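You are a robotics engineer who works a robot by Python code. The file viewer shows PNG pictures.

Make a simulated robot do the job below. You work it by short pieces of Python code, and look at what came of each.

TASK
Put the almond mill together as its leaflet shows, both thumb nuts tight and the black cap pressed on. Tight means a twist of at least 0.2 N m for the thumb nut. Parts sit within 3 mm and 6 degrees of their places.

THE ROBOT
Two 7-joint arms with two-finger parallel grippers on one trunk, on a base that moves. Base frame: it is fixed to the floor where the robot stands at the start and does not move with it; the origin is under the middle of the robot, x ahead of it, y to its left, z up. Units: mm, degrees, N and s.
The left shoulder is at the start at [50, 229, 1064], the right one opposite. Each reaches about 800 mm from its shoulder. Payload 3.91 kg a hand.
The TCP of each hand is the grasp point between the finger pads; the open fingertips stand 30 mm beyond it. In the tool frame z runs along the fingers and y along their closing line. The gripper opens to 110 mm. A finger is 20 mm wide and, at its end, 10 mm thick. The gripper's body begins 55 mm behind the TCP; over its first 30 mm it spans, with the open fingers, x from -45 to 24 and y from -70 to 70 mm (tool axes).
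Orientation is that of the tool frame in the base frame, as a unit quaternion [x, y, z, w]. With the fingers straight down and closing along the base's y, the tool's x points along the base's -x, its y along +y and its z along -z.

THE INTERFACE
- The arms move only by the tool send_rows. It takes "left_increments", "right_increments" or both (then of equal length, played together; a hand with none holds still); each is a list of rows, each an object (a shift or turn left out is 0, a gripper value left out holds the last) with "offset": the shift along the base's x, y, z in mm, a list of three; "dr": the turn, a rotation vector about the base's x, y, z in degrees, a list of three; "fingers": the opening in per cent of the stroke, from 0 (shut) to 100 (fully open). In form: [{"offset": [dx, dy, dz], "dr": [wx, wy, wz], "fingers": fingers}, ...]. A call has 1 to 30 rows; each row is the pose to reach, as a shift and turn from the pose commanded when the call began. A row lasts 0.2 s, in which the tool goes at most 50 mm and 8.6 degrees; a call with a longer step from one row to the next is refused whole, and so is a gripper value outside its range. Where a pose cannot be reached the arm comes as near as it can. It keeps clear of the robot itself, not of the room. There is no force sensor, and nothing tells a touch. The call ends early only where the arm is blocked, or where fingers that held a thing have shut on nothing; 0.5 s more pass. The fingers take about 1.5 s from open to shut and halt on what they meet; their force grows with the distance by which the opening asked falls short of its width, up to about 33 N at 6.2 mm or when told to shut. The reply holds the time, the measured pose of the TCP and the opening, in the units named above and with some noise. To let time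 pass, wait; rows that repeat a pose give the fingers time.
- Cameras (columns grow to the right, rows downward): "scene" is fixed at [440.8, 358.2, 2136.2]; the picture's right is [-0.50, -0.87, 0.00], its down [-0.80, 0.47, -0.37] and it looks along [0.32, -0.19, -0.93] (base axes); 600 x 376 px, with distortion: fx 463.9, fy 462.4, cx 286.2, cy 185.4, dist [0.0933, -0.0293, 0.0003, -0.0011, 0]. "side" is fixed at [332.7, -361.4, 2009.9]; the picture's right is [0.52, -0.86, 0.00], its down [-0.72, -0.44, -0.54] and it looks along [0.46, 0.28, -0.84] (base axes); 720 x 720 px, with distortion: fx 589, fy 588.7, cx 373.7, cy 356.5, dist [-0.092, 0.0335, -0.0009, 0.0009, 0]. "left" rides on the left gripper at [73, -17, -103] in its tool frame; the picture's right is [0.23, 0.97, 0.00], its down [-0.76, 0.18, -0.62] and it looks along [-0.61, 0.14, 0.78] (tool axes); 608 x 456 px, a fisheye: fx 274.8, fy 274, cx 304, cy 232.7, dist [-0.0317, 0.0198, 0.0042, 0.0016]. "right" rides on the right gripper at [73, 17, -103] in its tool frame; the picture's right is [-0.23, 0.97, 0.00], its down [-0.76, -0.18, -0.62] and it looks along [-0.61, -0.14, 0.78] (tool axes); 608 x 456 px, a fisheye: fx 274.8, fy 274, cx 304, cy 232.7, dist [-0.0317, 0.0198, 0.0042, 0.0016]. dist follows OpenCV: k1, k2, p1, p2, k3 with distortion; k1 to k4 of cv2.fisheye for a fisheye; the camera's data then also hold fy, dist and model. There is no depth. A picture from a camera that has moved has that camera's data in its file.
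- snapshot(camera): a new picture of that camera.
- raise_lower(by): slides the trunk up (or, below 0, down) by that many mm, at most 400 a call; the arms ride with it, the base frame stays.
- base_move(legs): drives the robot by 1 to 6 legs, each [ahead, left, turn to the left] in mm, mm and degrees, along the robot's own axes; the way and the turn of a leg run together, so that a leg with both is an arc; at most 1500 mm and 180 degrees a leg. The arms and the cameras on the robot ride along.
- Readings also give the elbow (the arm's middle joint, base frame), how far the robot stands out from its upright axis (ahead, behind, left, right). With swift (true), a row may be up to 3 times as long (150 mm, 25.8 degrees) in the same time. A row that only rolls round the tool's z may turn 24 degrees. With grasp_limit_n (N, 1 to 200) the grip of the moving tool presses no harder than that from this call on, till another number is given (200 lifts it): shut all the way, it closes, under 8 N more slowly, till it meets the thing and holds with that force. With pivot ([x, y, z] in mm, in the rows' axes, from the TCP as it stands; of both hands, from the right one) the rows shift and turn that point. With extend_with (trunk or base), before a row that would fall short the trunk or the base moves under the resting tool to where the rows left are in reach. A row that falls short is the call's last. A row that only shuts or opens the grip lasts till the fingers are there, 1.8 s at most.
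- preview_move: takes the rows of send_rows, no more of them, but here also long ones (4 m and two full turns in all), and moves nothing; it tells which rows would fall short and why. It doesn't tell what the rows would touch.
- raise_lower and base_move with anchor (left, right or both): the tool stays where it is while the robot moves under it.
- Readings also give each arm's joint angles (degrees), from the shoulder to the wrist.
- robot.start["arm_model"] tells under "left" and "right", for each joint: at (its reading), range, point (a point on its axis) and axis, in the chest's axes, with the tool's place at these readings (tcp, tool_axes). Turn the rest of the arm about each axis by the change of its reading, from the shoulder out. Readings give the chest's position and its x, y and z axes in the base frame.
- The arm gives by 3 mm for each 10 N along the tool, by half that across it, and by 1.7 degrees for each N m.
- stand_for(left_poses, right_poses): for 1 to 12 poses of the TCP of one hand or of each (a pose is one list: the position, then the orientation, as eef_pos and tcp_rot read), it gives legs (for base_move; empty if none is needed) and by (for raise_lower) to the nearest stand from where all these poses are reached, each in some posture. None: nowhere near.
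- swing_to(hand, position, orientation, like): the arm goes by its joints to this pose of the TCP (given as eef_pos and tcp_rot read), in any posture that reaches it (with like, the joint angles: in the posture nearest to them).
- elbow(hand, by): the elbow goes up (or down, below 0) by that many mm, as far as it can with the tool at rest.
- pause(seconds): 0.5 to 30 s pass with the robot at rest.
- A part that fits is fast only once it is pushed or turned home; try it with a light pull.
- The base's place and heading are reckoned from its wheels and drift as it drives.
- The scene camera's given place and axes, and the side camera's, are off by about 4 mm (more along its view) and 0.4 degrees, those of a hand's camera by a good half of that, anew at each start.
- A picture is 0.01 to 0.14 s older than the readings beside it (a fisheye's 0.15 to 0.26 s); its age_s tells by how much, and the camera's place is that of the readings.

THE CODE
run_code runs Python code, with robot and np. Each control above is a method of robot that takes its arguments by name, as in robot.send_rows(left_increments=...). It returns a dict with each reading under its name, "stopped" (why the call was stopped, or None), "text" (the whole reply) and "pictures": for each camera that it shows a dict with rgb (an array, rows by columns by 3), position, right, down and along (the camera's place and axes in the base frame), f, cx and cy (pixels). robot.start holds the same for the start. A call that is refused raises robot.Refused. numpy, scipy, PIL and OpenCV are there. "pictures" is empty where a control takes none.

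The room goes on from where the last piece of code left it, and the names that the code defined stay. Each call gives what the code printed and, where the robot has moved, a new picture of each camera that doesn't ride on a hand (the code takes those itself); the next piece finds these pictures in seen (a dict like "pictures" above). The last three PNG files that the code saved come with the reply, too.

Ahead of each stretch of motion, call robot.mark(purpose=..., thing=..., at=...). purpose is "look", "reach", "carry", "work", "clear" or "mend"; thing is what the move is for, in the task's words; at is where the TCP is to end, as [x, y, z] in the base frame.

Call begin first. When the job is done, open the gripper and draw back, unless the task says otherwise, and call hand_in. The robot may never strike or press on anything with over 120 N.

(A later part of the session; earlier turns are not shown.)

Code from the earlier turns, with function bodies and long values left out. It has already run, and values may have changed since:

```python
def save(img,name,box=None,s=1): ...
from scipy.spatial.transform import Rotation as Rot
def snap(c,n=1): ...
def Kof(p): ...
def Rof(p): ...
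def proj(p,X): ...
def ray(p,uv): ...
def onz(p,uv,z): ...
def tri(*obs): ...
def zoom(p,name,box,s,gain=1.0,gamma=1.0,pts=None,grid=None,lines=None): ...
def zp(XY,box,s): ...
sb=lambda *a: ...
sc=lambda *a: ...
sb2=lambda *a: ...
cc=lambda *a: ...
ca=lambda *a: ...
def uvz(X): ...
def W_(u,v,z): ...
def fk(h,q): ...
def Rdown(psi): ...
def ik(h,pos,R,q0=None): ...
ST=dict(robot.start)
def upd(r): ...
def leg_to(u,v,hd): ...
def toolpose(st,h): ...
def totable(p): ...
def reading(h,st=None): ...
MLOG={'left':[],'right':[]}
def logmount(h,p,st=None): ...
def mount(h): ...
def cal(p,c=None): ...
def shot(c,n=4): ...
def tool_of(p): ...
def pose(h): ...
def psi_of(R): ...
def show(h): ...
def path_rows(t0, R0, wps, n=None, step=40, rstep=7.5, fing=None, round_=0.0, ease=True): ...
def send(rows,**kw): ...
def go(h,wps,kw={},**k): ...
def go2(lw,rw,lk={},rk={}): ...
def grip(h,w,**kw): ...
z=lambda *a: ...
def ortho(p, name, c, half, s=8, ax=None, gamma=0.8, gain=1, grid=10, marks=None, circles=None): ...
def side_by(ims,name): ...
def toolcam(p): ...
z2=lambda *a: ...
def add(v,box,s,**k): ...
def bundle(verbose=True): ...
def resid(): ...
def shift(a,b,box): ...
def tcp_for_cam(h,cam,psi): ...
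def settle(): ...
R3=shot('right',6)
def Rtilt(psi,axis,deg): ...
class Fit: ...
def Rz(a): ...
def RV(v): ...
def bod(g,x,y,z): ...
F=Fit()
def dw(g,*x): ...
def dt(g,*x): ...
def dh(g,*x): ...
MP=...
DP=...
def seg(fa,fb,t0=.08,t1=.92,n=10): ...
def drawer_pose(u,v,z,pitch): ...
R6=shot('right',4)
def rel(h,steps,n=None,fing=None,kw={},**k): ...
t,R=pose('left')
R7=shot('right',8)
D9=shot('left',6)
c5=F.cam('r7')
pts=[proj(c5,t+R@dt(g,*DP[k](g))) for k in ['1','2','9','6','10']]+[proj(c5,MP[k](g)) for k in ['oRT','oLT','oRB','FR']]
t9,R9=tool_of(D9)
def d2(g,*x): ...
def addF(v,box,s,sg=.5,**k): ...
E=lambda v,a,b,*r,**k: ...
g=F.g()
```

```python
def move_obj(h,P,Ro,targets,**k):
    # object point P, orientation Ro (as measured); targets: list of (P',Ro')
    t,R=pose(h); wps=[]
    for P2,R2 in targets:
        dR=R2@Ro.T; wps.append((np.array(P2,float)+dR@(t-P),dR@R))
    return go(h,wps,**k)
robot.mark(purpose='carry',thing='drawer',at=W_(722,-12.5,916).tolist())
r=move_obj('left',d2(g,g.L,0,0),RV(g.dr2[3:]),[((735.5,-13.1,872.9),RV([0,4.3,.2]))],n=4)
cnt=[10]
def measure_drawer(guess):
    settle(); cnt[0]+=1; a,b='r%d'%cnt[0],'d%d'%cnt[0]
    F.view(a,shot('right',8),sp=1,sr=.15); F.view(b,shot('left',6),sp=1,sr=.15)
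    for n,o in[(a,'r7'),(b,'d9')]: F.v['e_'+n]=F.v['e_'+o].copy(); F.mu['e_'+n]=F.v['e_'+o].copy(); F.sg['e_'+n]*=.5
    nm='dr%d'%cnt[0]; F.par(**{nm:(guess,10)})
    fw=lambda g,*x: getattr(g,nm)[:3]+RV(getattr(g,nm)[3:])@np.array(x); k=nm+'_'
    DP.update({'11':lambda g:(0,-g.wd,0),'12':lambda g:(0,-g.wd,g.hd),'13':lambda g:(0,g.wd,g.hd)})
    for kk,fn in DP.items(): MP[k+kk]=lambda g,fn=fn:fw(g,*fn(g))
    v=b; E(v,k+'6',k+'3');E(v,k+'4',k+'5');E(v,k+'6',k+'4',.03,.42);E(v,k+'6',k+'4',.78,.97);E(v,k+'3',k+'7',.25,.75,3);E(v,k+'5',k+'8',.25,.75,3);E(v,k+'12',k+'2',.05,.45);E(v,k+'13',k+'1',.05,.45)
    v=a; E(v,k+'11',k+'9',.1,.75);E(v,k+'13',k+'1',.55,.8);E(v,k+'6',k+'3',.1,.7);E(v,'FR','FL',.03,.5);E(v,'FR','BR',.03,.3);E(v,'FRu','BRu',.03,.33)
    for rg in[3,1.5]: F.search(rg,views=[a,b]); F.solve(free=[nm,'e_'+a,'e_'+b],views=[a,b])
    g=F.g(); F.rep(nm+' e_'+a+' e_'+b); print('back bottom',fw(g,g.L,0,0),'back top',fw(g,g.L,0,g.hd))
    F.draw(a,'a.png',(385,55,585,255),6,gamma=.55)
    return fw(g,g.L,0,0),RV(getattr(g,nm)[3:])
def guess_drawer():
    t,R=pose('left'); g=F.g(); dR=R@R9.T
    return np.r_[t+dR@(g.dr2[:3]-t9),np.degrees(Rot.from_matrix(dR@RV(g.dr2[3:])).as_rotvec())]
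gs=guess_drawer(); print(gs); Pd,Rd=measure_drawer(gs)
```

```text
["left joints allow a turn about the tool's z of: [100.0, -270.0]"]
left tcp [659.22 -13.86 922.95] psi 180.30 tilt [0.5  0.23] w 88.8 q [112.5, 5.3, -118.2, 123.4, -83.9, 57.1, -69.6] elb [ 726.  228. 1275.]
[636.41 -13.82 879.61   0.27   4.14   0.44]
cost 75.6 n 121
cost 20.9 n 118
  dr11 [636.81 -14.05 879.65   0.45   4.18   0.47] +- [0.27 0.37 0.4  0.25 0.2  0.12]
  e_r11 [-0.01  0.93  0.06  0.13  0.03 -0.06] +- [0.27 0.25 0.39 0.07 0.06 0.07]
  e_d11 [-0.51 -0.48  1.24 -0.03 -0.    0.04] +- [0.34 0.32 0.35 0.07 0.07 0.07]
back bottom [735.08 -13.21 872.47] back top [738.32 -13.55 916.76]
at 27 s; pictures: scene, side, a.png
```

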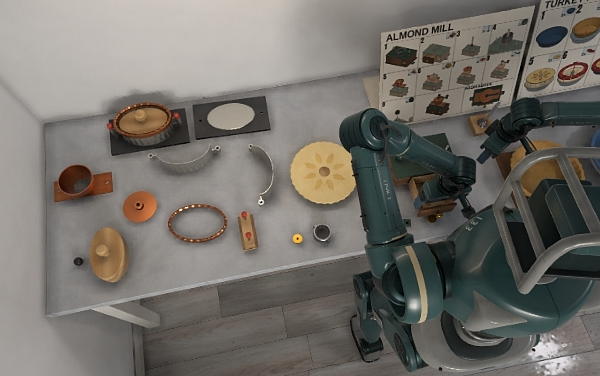

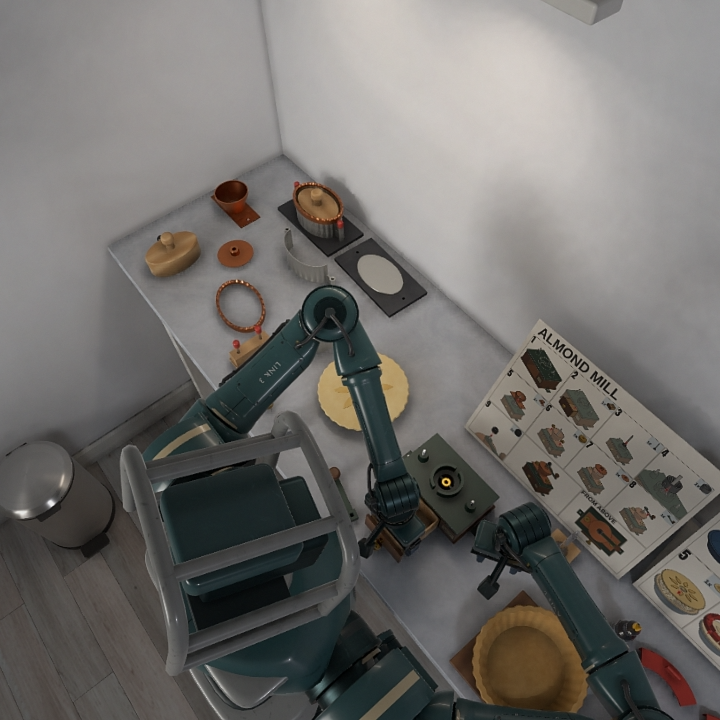

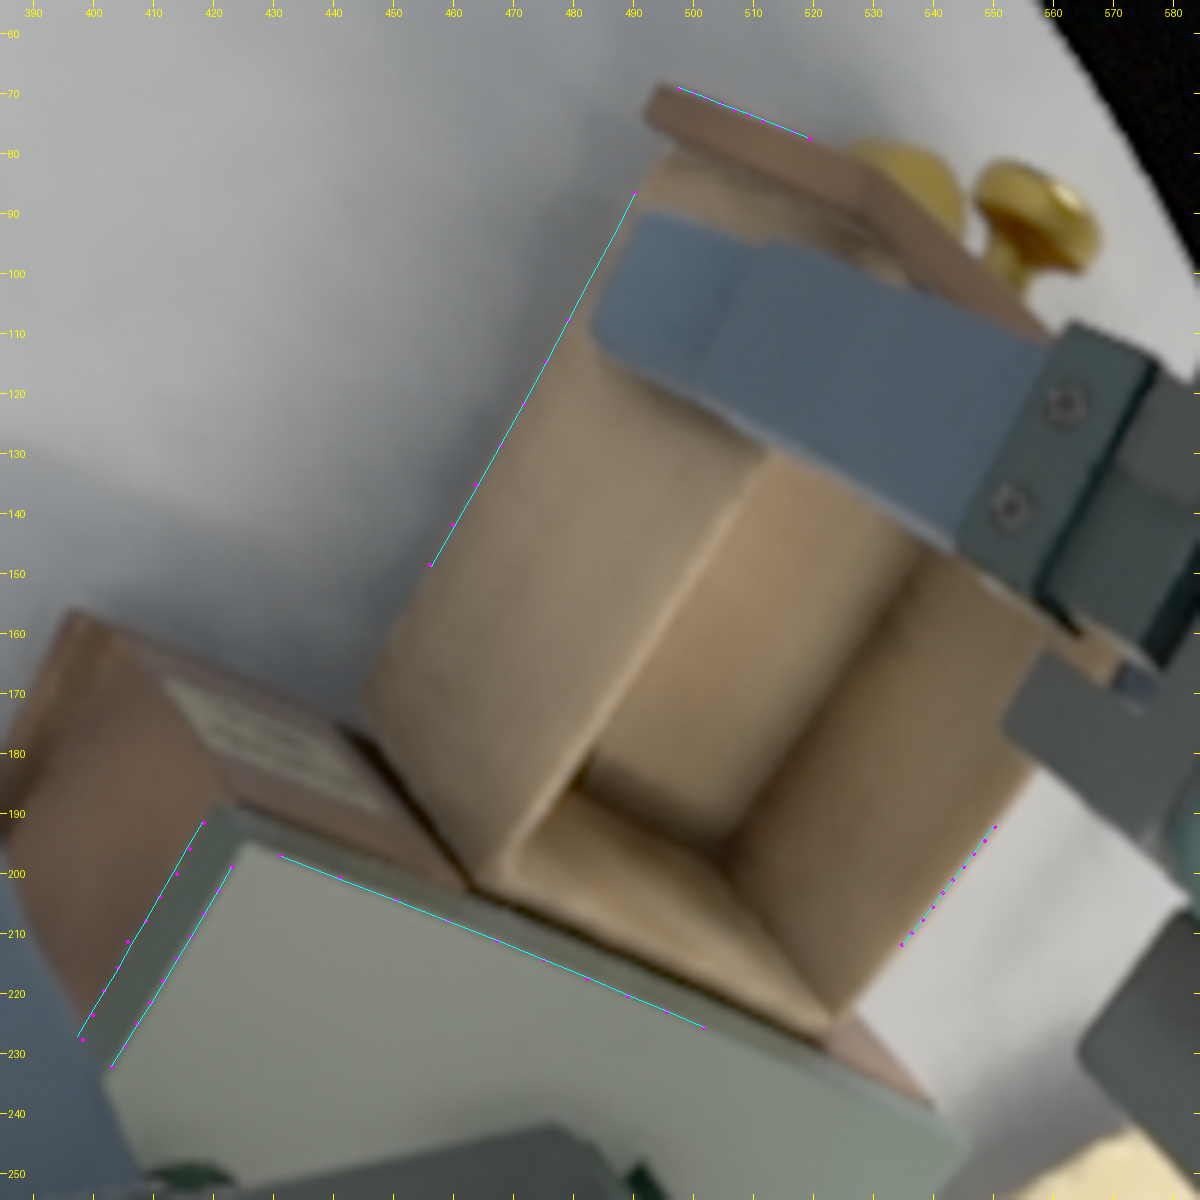

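```python
t0_,R0_=pose('left')
r=move_obj('left',Pd,Rd,[((739.5,-12.9,872.9),RV([.1,4.1,.3])),((746,-12.9,873.2),RV([.1,3.2,.3]))],n=6)
gs=guess_drawer(); print(gs); Pd,Rd=measure_drawer(gs)
```

```text
["left joints allow a turn about the tool's z of: [100.0, -270.0]"]
left tcp [669.5  -12.88 921.84] psi 180.18 tilt [ 1.31 -0.1 ] w 88.8 q [112.4, 6.1, -118.8, 122.8, -84.9, 56.9, -70.7] elb [ 727.  233. 1274.]
[647.3  -13.05 878.18  -0.06   3.33   0.31]
cost 48.8 n 118
cost 21.4 n 123
  dr12 [647.44 -12.88 878.34   0.04   3.28   0.37] +- [0.26 0.36 0.39 0.25 0.19 0.12]
  e_r12 [-0.15  0.96 -0.13  0.13  0.02 -0.06] +- [0.27 0.26 0.39 0.07 0.06 0.07]
  e_d12 [-0.17 -0.4   1.36 -0.03 -0.02  0.05] +- [0.34 0.31 0.35 0.07 0.07 0.07]
back bottom [745.81 -12.24 872.7 ] back top [748.35 -12.27 917.04]
at 29 s; pictures: scene, side, a.png
```

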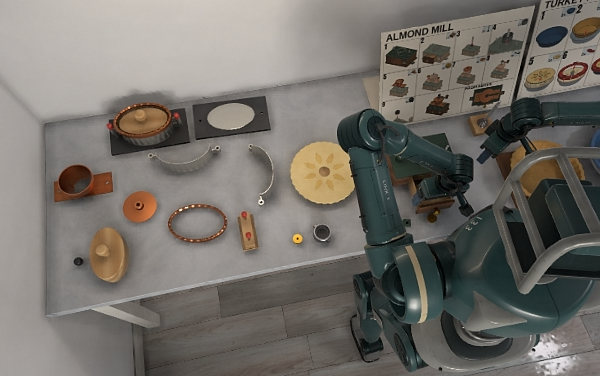

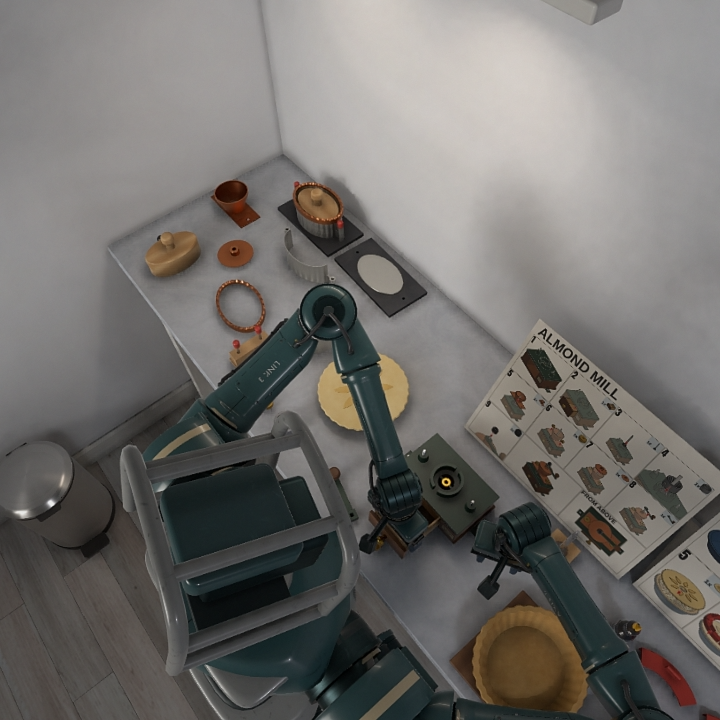

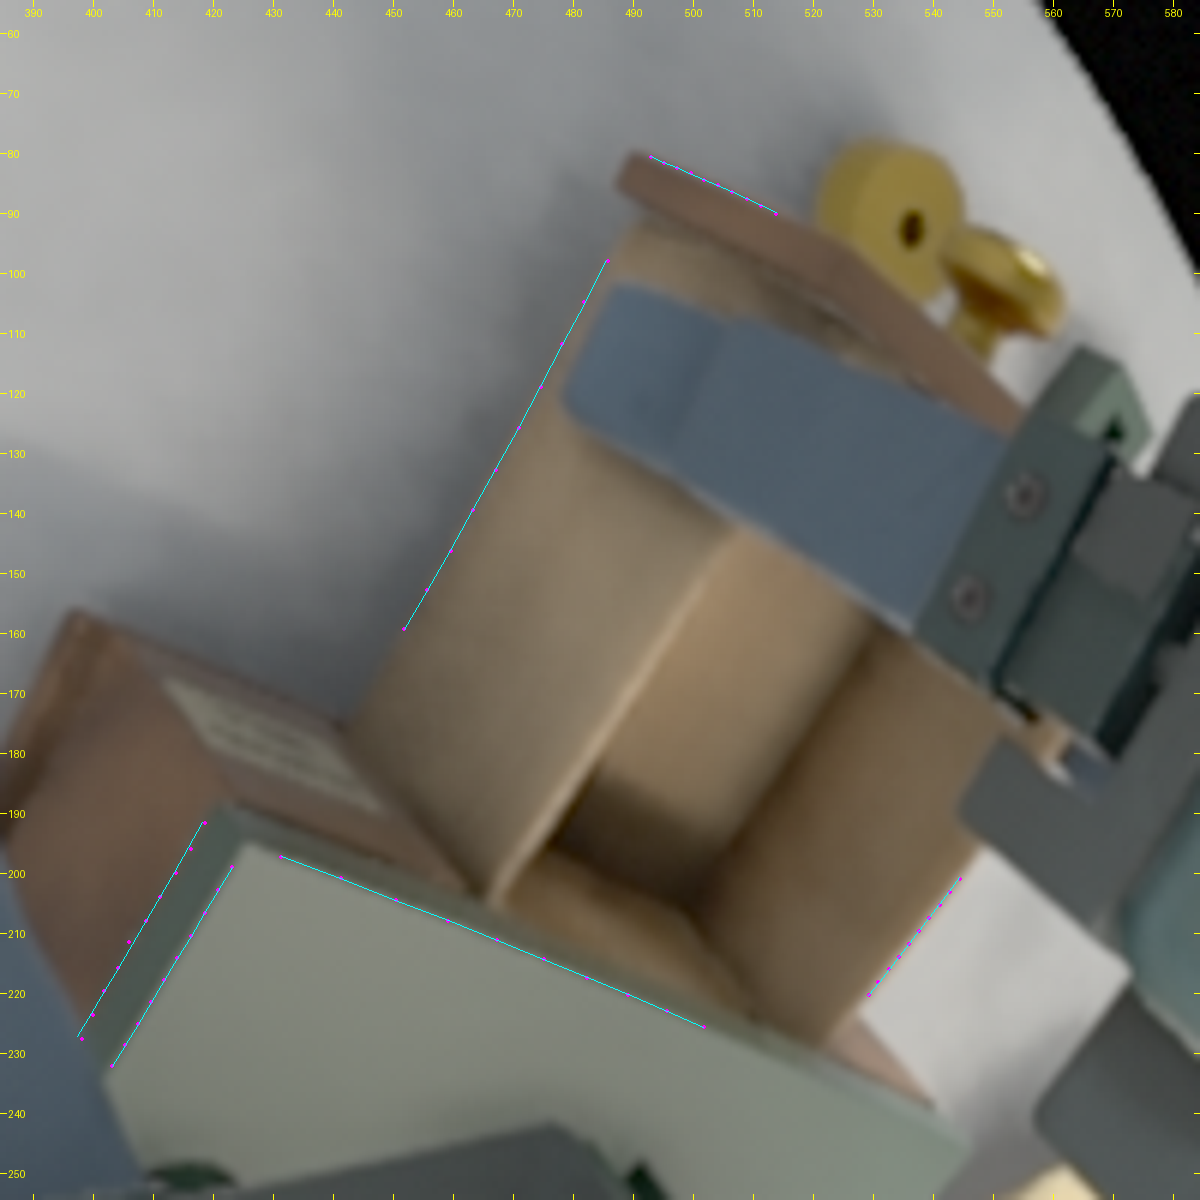

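```python
r=move_obj('left',Pd,Rd,[((752,-12.8,872.6),RV([0,1.2,.25])),((762,-13,872.4),RV([0,0,.22])),((802,-12.9,872.2),RV([0,0,.22]))],n=10)
print(guess_drawer())
zoom(shot('right'),'a.png',(385,55,585,255),5,gamma=.55)
zoom(shot('left'),'b.png',(130,50,500,330),3,gamma=.7)
```

```text
["left joints allow a turn about the tool's z of: [90.0, -280.0]"]
left tcp [724.88 -12.81 915.81] psi 180.15 tilt [ 4.49 -0.33] w 88.8 q [111.9, 7.1, -121.2, 115.2, -85.3, 56.6, -78.6] elb [ 728.  240. 1269.]
[705.14 -13.13 870.99  -0.29   0.14   0.26]
at 31 s; pictures: scene, side, a.png, b.png
```

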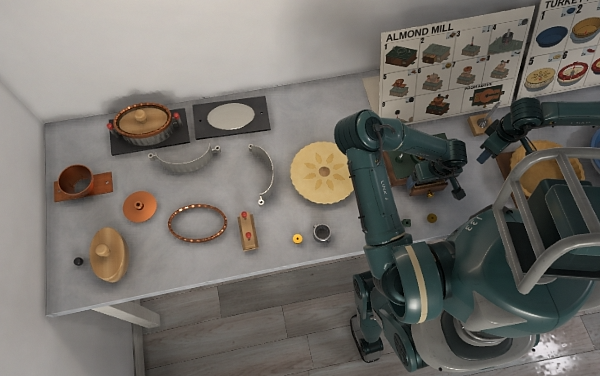

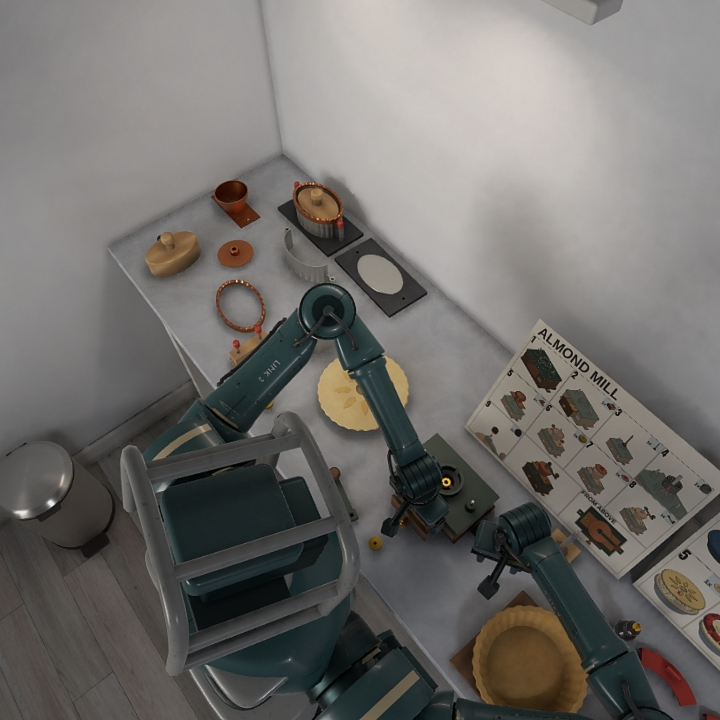

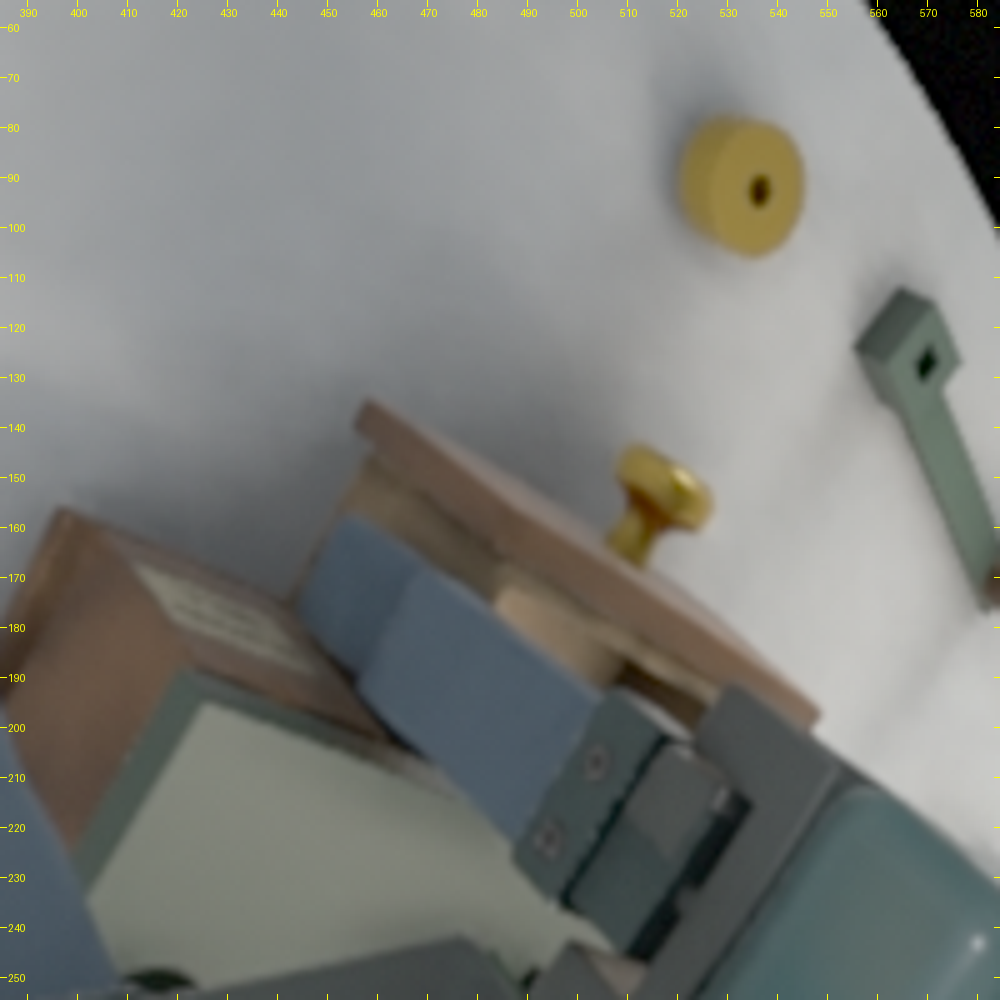

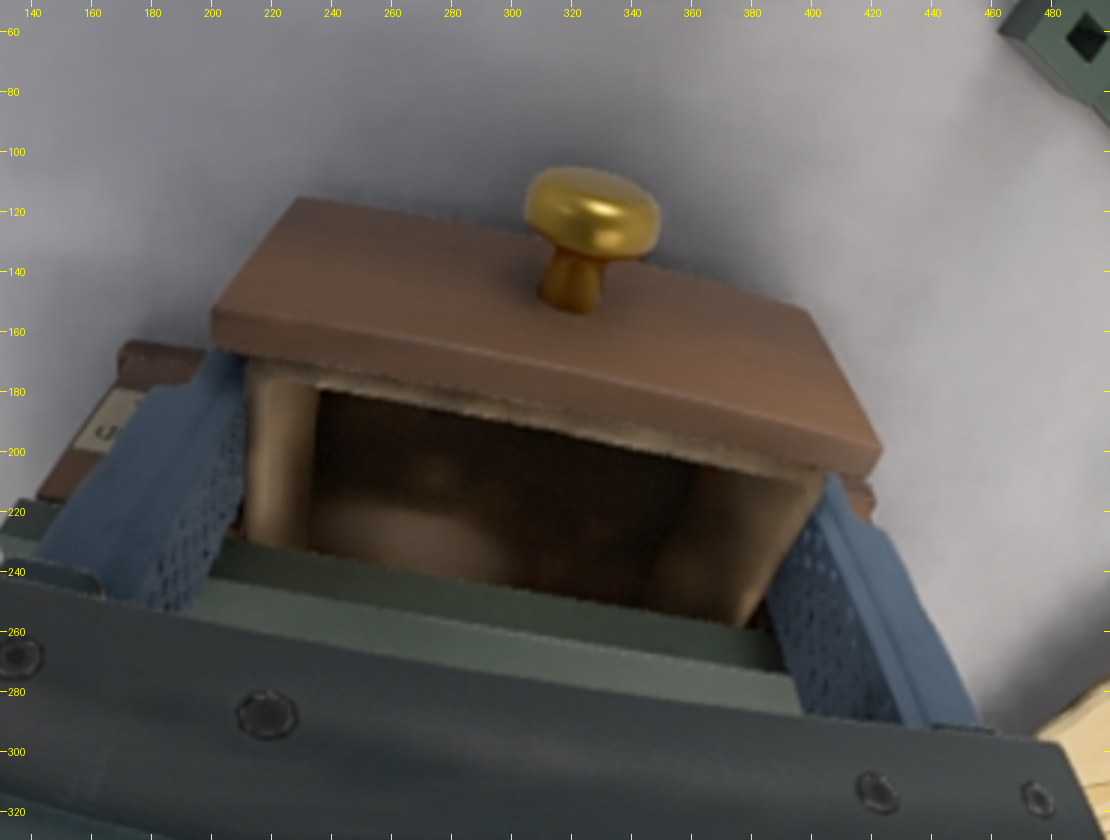

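```python
robot.mark(purpose='work',thing='drawer',at=W_(723,-13,914).tolist())
r=grip('left',110)
t,R=pose('left')
r=go('left',[((678,-12.9,914),R)],step=18)
D13=shot('left')
r=grip('left',60)
D14=shot('left',6)
r=go('left',[((720,-12.9,914),R)],n=7)
zoom(D14,'a.png',(130,50,500,330),3,gamma=.7)
zoom(shot('right'),'b.png',(385,95,585,255),5,gamma=.55)
zoom(shot('left'),'c.png',(130,50,500,330),3,gamma=.7)
```

```text
["left joints allow a turn about the tool's z of: [90.0, -280.0]"]
left tcp [724.86 -12.84 915.73] psi 180.14 tilt [ 4.48 -0.32] w 109.5 q [111.9, 7.0, -121.2, 115.2, -85.2, 56.6, -78.6] elb [ 728.  240. 1269.]
["left joints allow a turn about the tool's z of: [100.0, -240.0]"]
left tcp [677.03 -13.48 913.79] psi 180.13 tilt [ 4.43 -0.31] w 109.5 q [112.9, 4.8, -120.4, 123.1, -89.3, 56.0, -67.4] elb [ 726.  226. 1275.]
["left joints allow a turn about the tool's z of: [100.0, -240.0]"]
left tcp [677.12 -13.09 913.79] psi 180.14 tilt [ 4.41 -0.31] w 60.3 q [112.9, 4.9, -120.4, 123.1, -89.3, 56.0, -67.5] elb [ 726.  226. 1275.]
["left joints allow a turn about the tool's z of: [90.0, -280.0]"]
left tcp [721.63 -11.59 915.43] psi 180.07 tilt [ 4.36 -0.33] w 60.3 q [111.3, 7.5, -120.9, 116.1, -86.2, 57.0, -77.7] elb [ 730.  240. 1265.]
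at 36 s; pictures: scene, side, a.png, b.png, c.png
```

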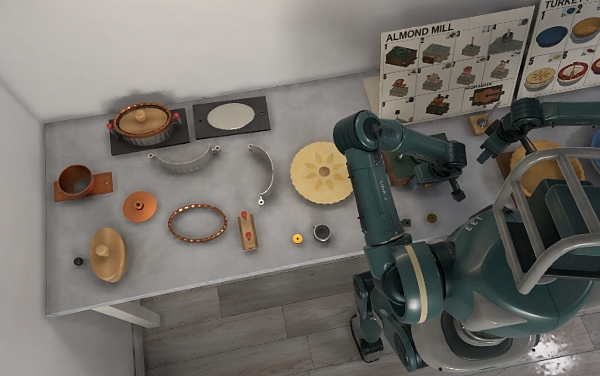

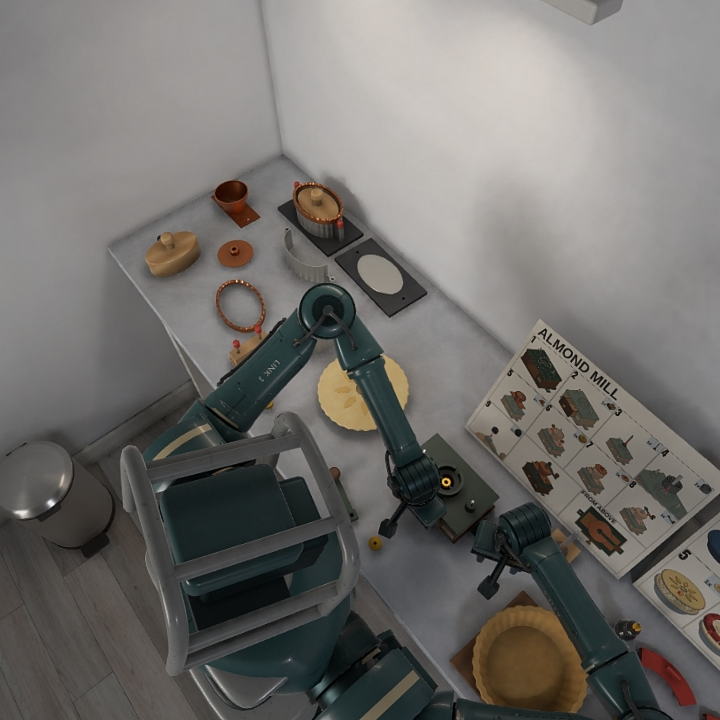

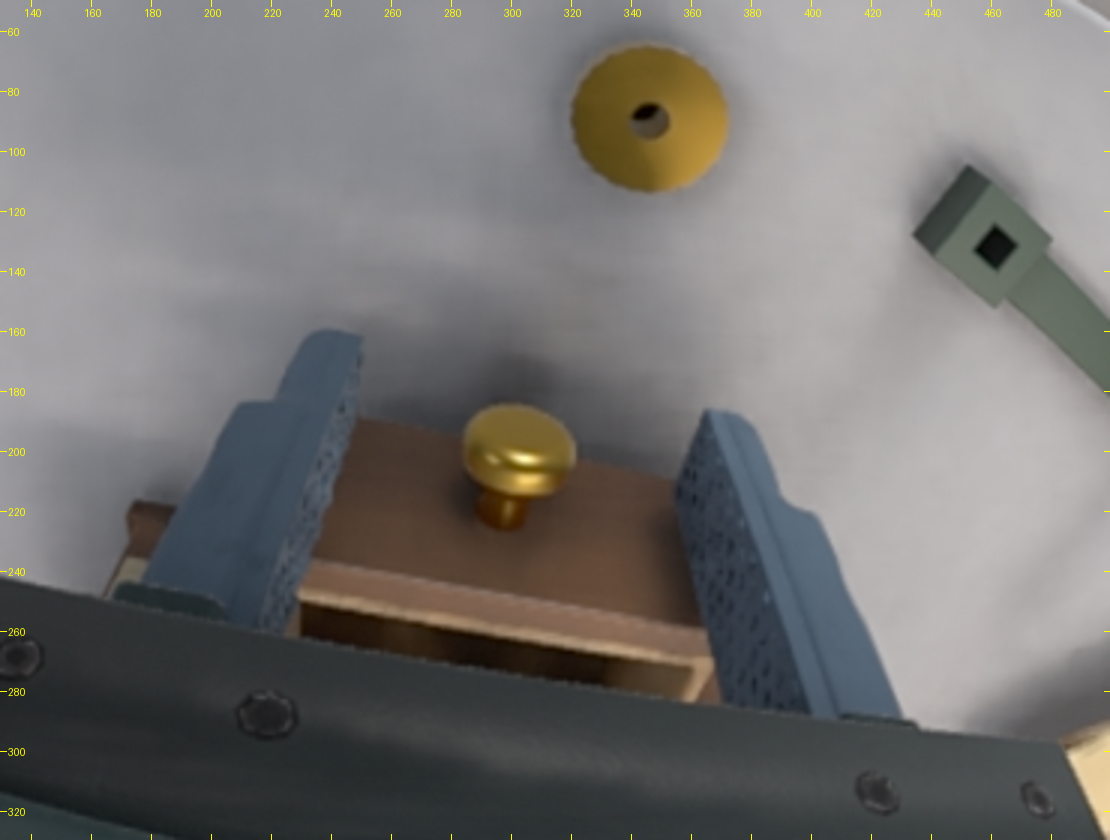

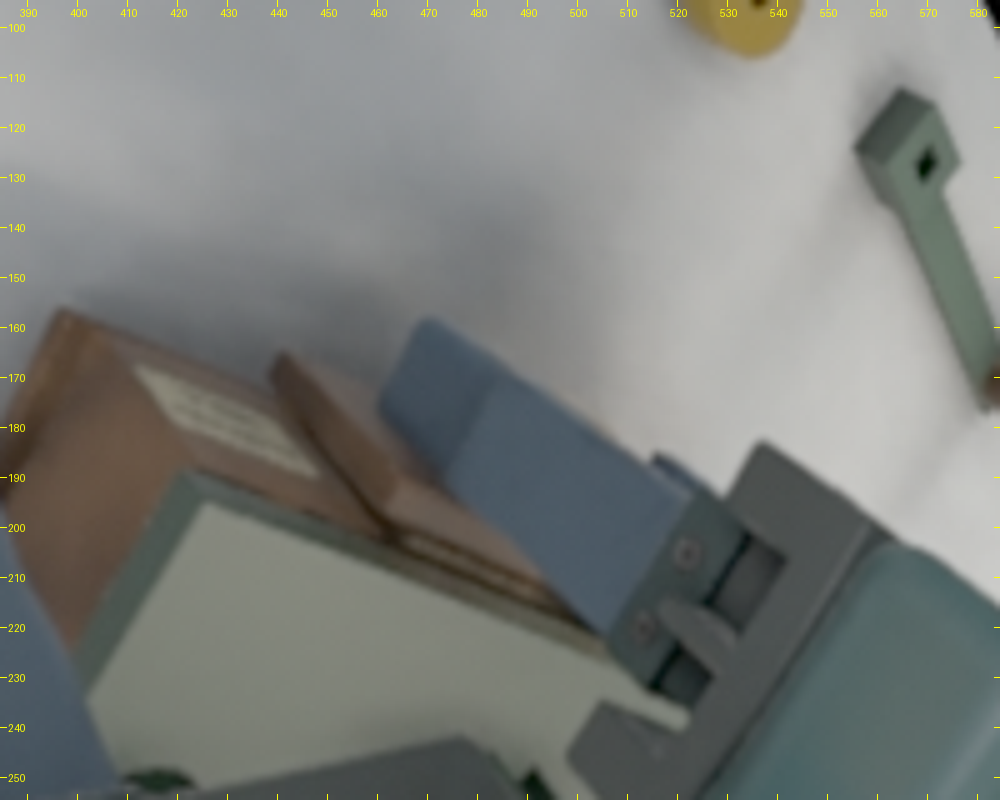

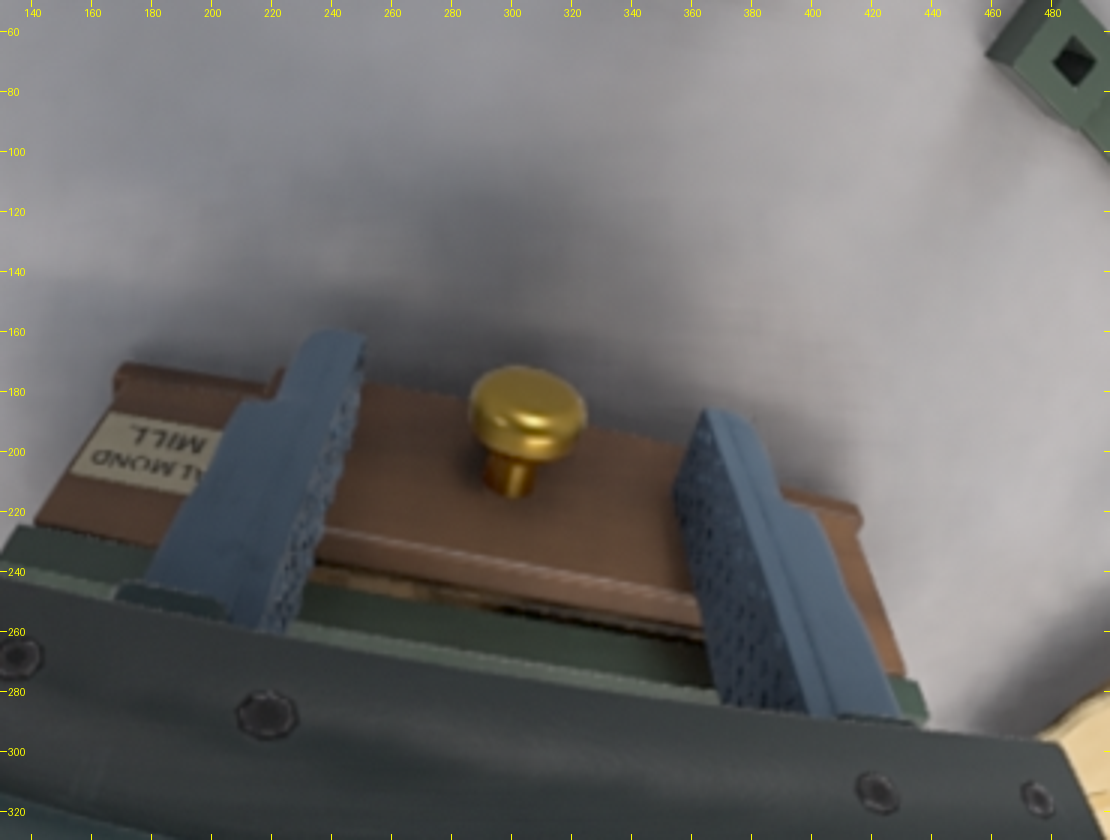

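```python
r=rel('left',[(3.5,0,0)],n=2)
D15=shot('left'); R15=shot('right')
tl=tcp_for_cam('left',(765,175,1090),150); print(tl)
robot.mark(purpose='clear',thing='drawer',at=W_(*tl).tolist())
t,R=pose('left')
r=go('left',[((706,-12,930),R),((715,15,1015),175),((790,115,1010),158),(tl,150)],round_=.7,fing=75)
R16=shot('right',6)
sh=tri((F.cam('sc'),cc(1203,97)),(F.cam('si'),sb(1198,600)),(F.cam('r1'),zp((505,636),(130,0),3.5)),(F.cam('l1'),zp((196,136),(0,0),2)));print(sh)
robot.mark(purpose='reach',thing='shaft with the grinding cone',at=W_(sh[0][0],sh[0][1],1000).tolist())
r=go('right',[((785,-198,1050),203),((sh[0][0]-12,sh[0][1],1062),180)],round_=.8,fing=40)
settle(); R17=shot('right',8); L17=shot('left',8)
zoom(R16,'a.png',(385,95,585,255),5,gamma=.55)
zoom(R17,'b.png',(200,60,420,280),5,gamma=.7)
zoom(L17,'c.png',(0,0,608,456),2,gamma=.7)
```

```text
["left joints allow a turn about the tool's z of: [90.0, -280.0]"]
left tcp [720.81 -12.71 915.34] psi 180.18 tilt [ 4.12 -0.22] w 60.3 q [111.7, 7.1, -121.4, 115.7, -85.3, 56.5, -78.1] elb [ 729.  240. 1270.]
[836.76 152.32 985.35]
["left joints allow a turn about the tool's z of: [20.0, -330.0]"]
left tcp [839.95 153.11 983.24] psi 149.71 tilt [ 0.33 -0.11] w 75.4 q [112.3, 37.6, -117.0, 103.8, -75.7, 73.5, -150.9] elb [ 677.  392. 1253.]
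(array([ 882.  , -241.68, 1000.11]), [array([ 0.6, -0.1]), array([ 0.4, -0.7]), array([-0.2, -0.6]), array([ 0.7, -0.1])])
["right joints allow a turn about the tool's z of: [310.0, -40.0]"]
right tcp [ 869.93 -240.39 1062.79] psi 180.26 tilt [-0.32  0.01] w 40.5 q [109.6, 46.7, -100.9, 95.7, -76.1, 92.4, -131.8] elb [ 657. -454. 1234.]
at 42 s; pictures: scene, side, a.png, b.png, c.png
```

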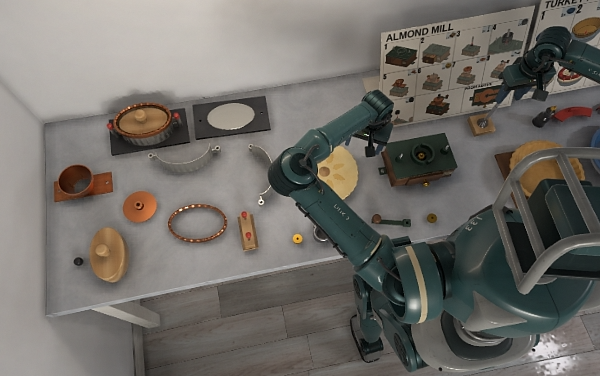

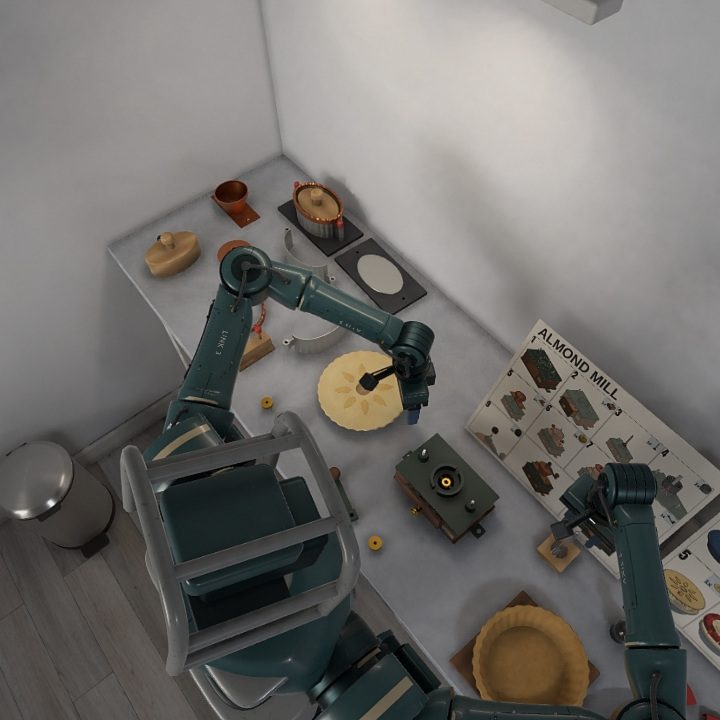

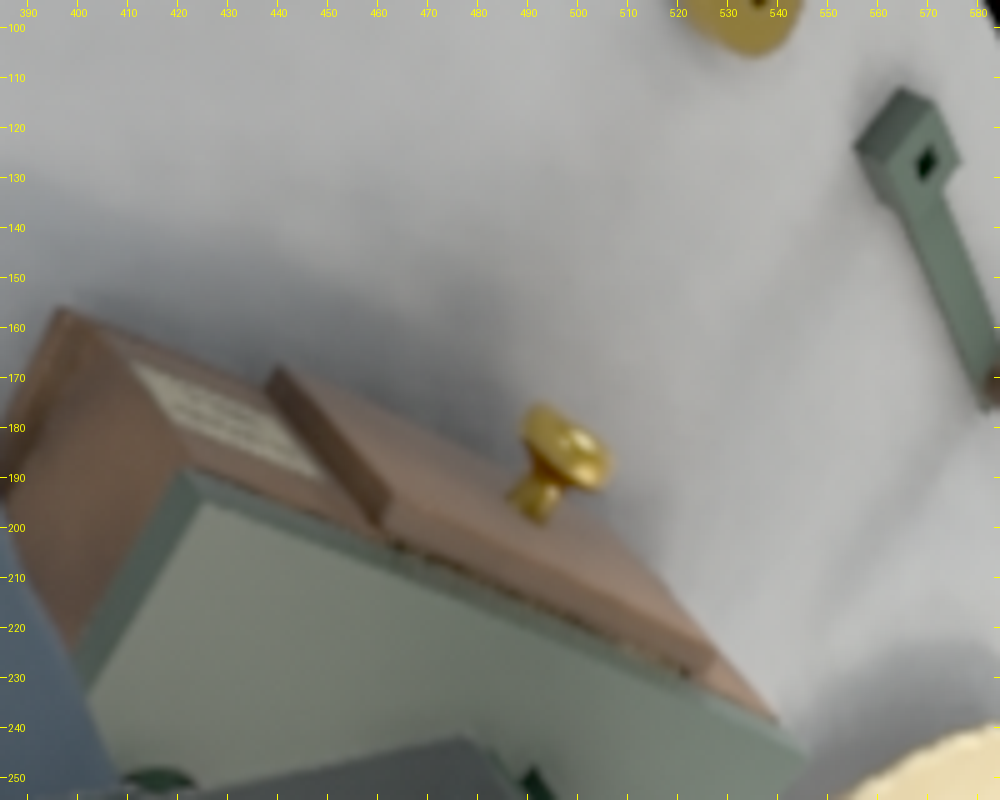

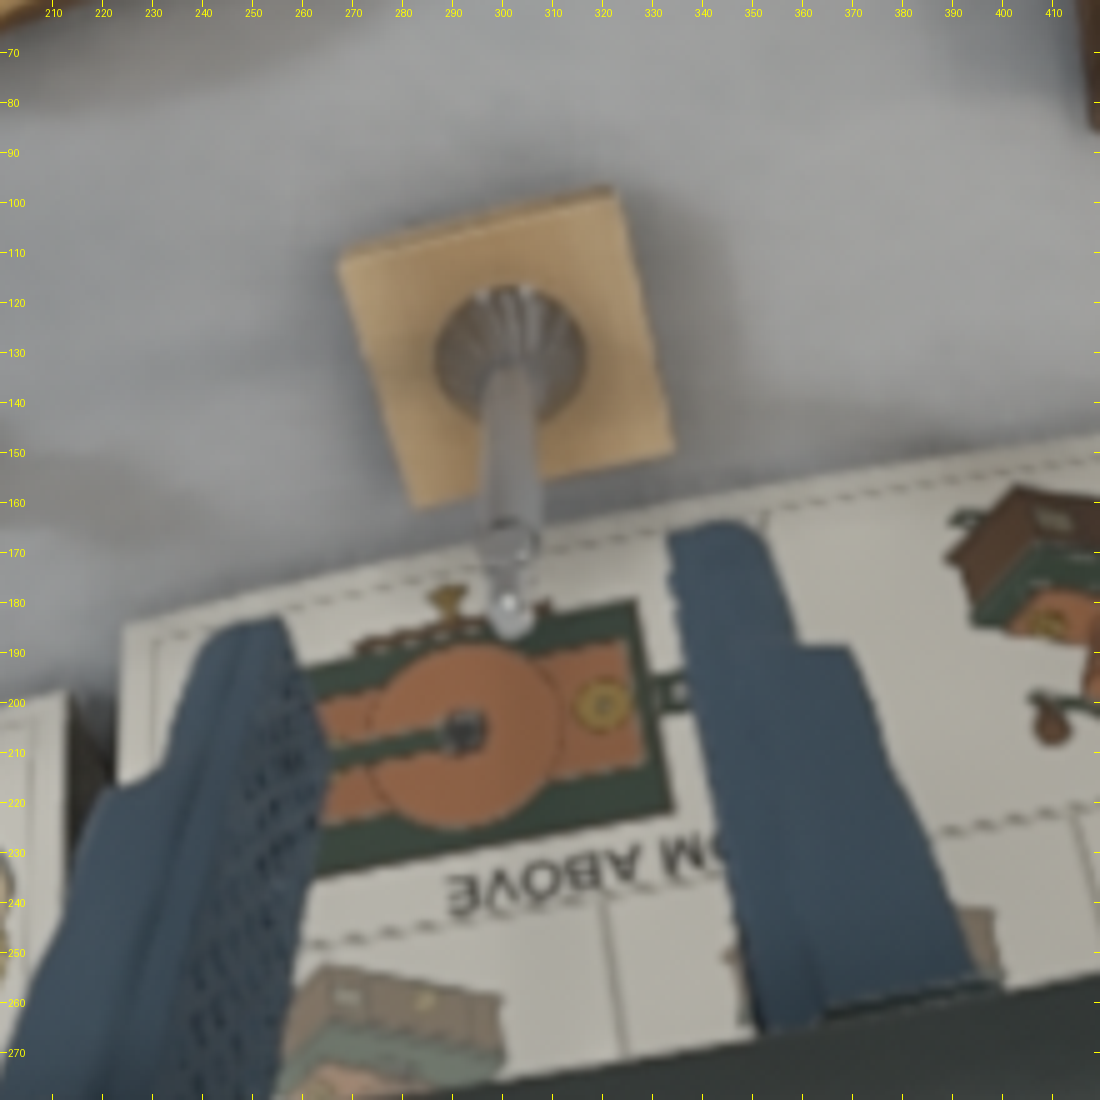

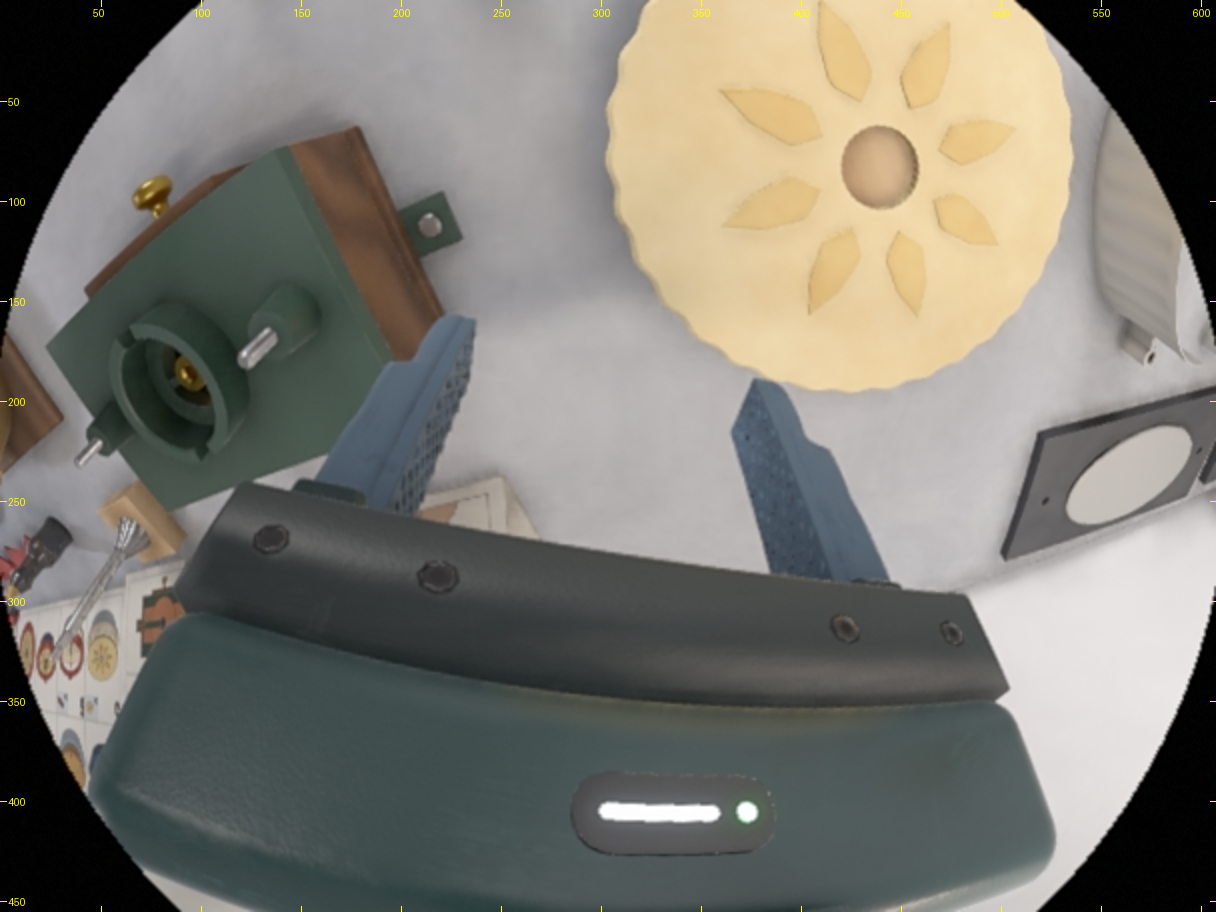

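```python
for h in MLOG: print(h,mount(h)[0],np.median([m[0] for m in MLOG[h]],0),np.std([m[0] for m in MLOG[h]],0),len(MLOG[h]))
R17=shot('right',24); L17=shot('left',16)
zoom(R17,'a.png',(275,108,330,195),13,gamma=1.3,gain=1.4)
zoom(L17,'b.png',(15,120,175,265),7,gamma=.6)
zoom(L17,'c.png',(15,230,105,340),10,gamma=1,gain=1.2)
```

```text
left [  73.46  -16.22 -104.57] [  73.24  -16.07 -104.25] [1.22 0.74 0.99] 28
right [  72.84   17.39 -104.48] [  73.08   17.16 -104.8 ] [0.5  0.38 0.76] 28
at 42 s; pictures: a.png, b.png, c.png
```

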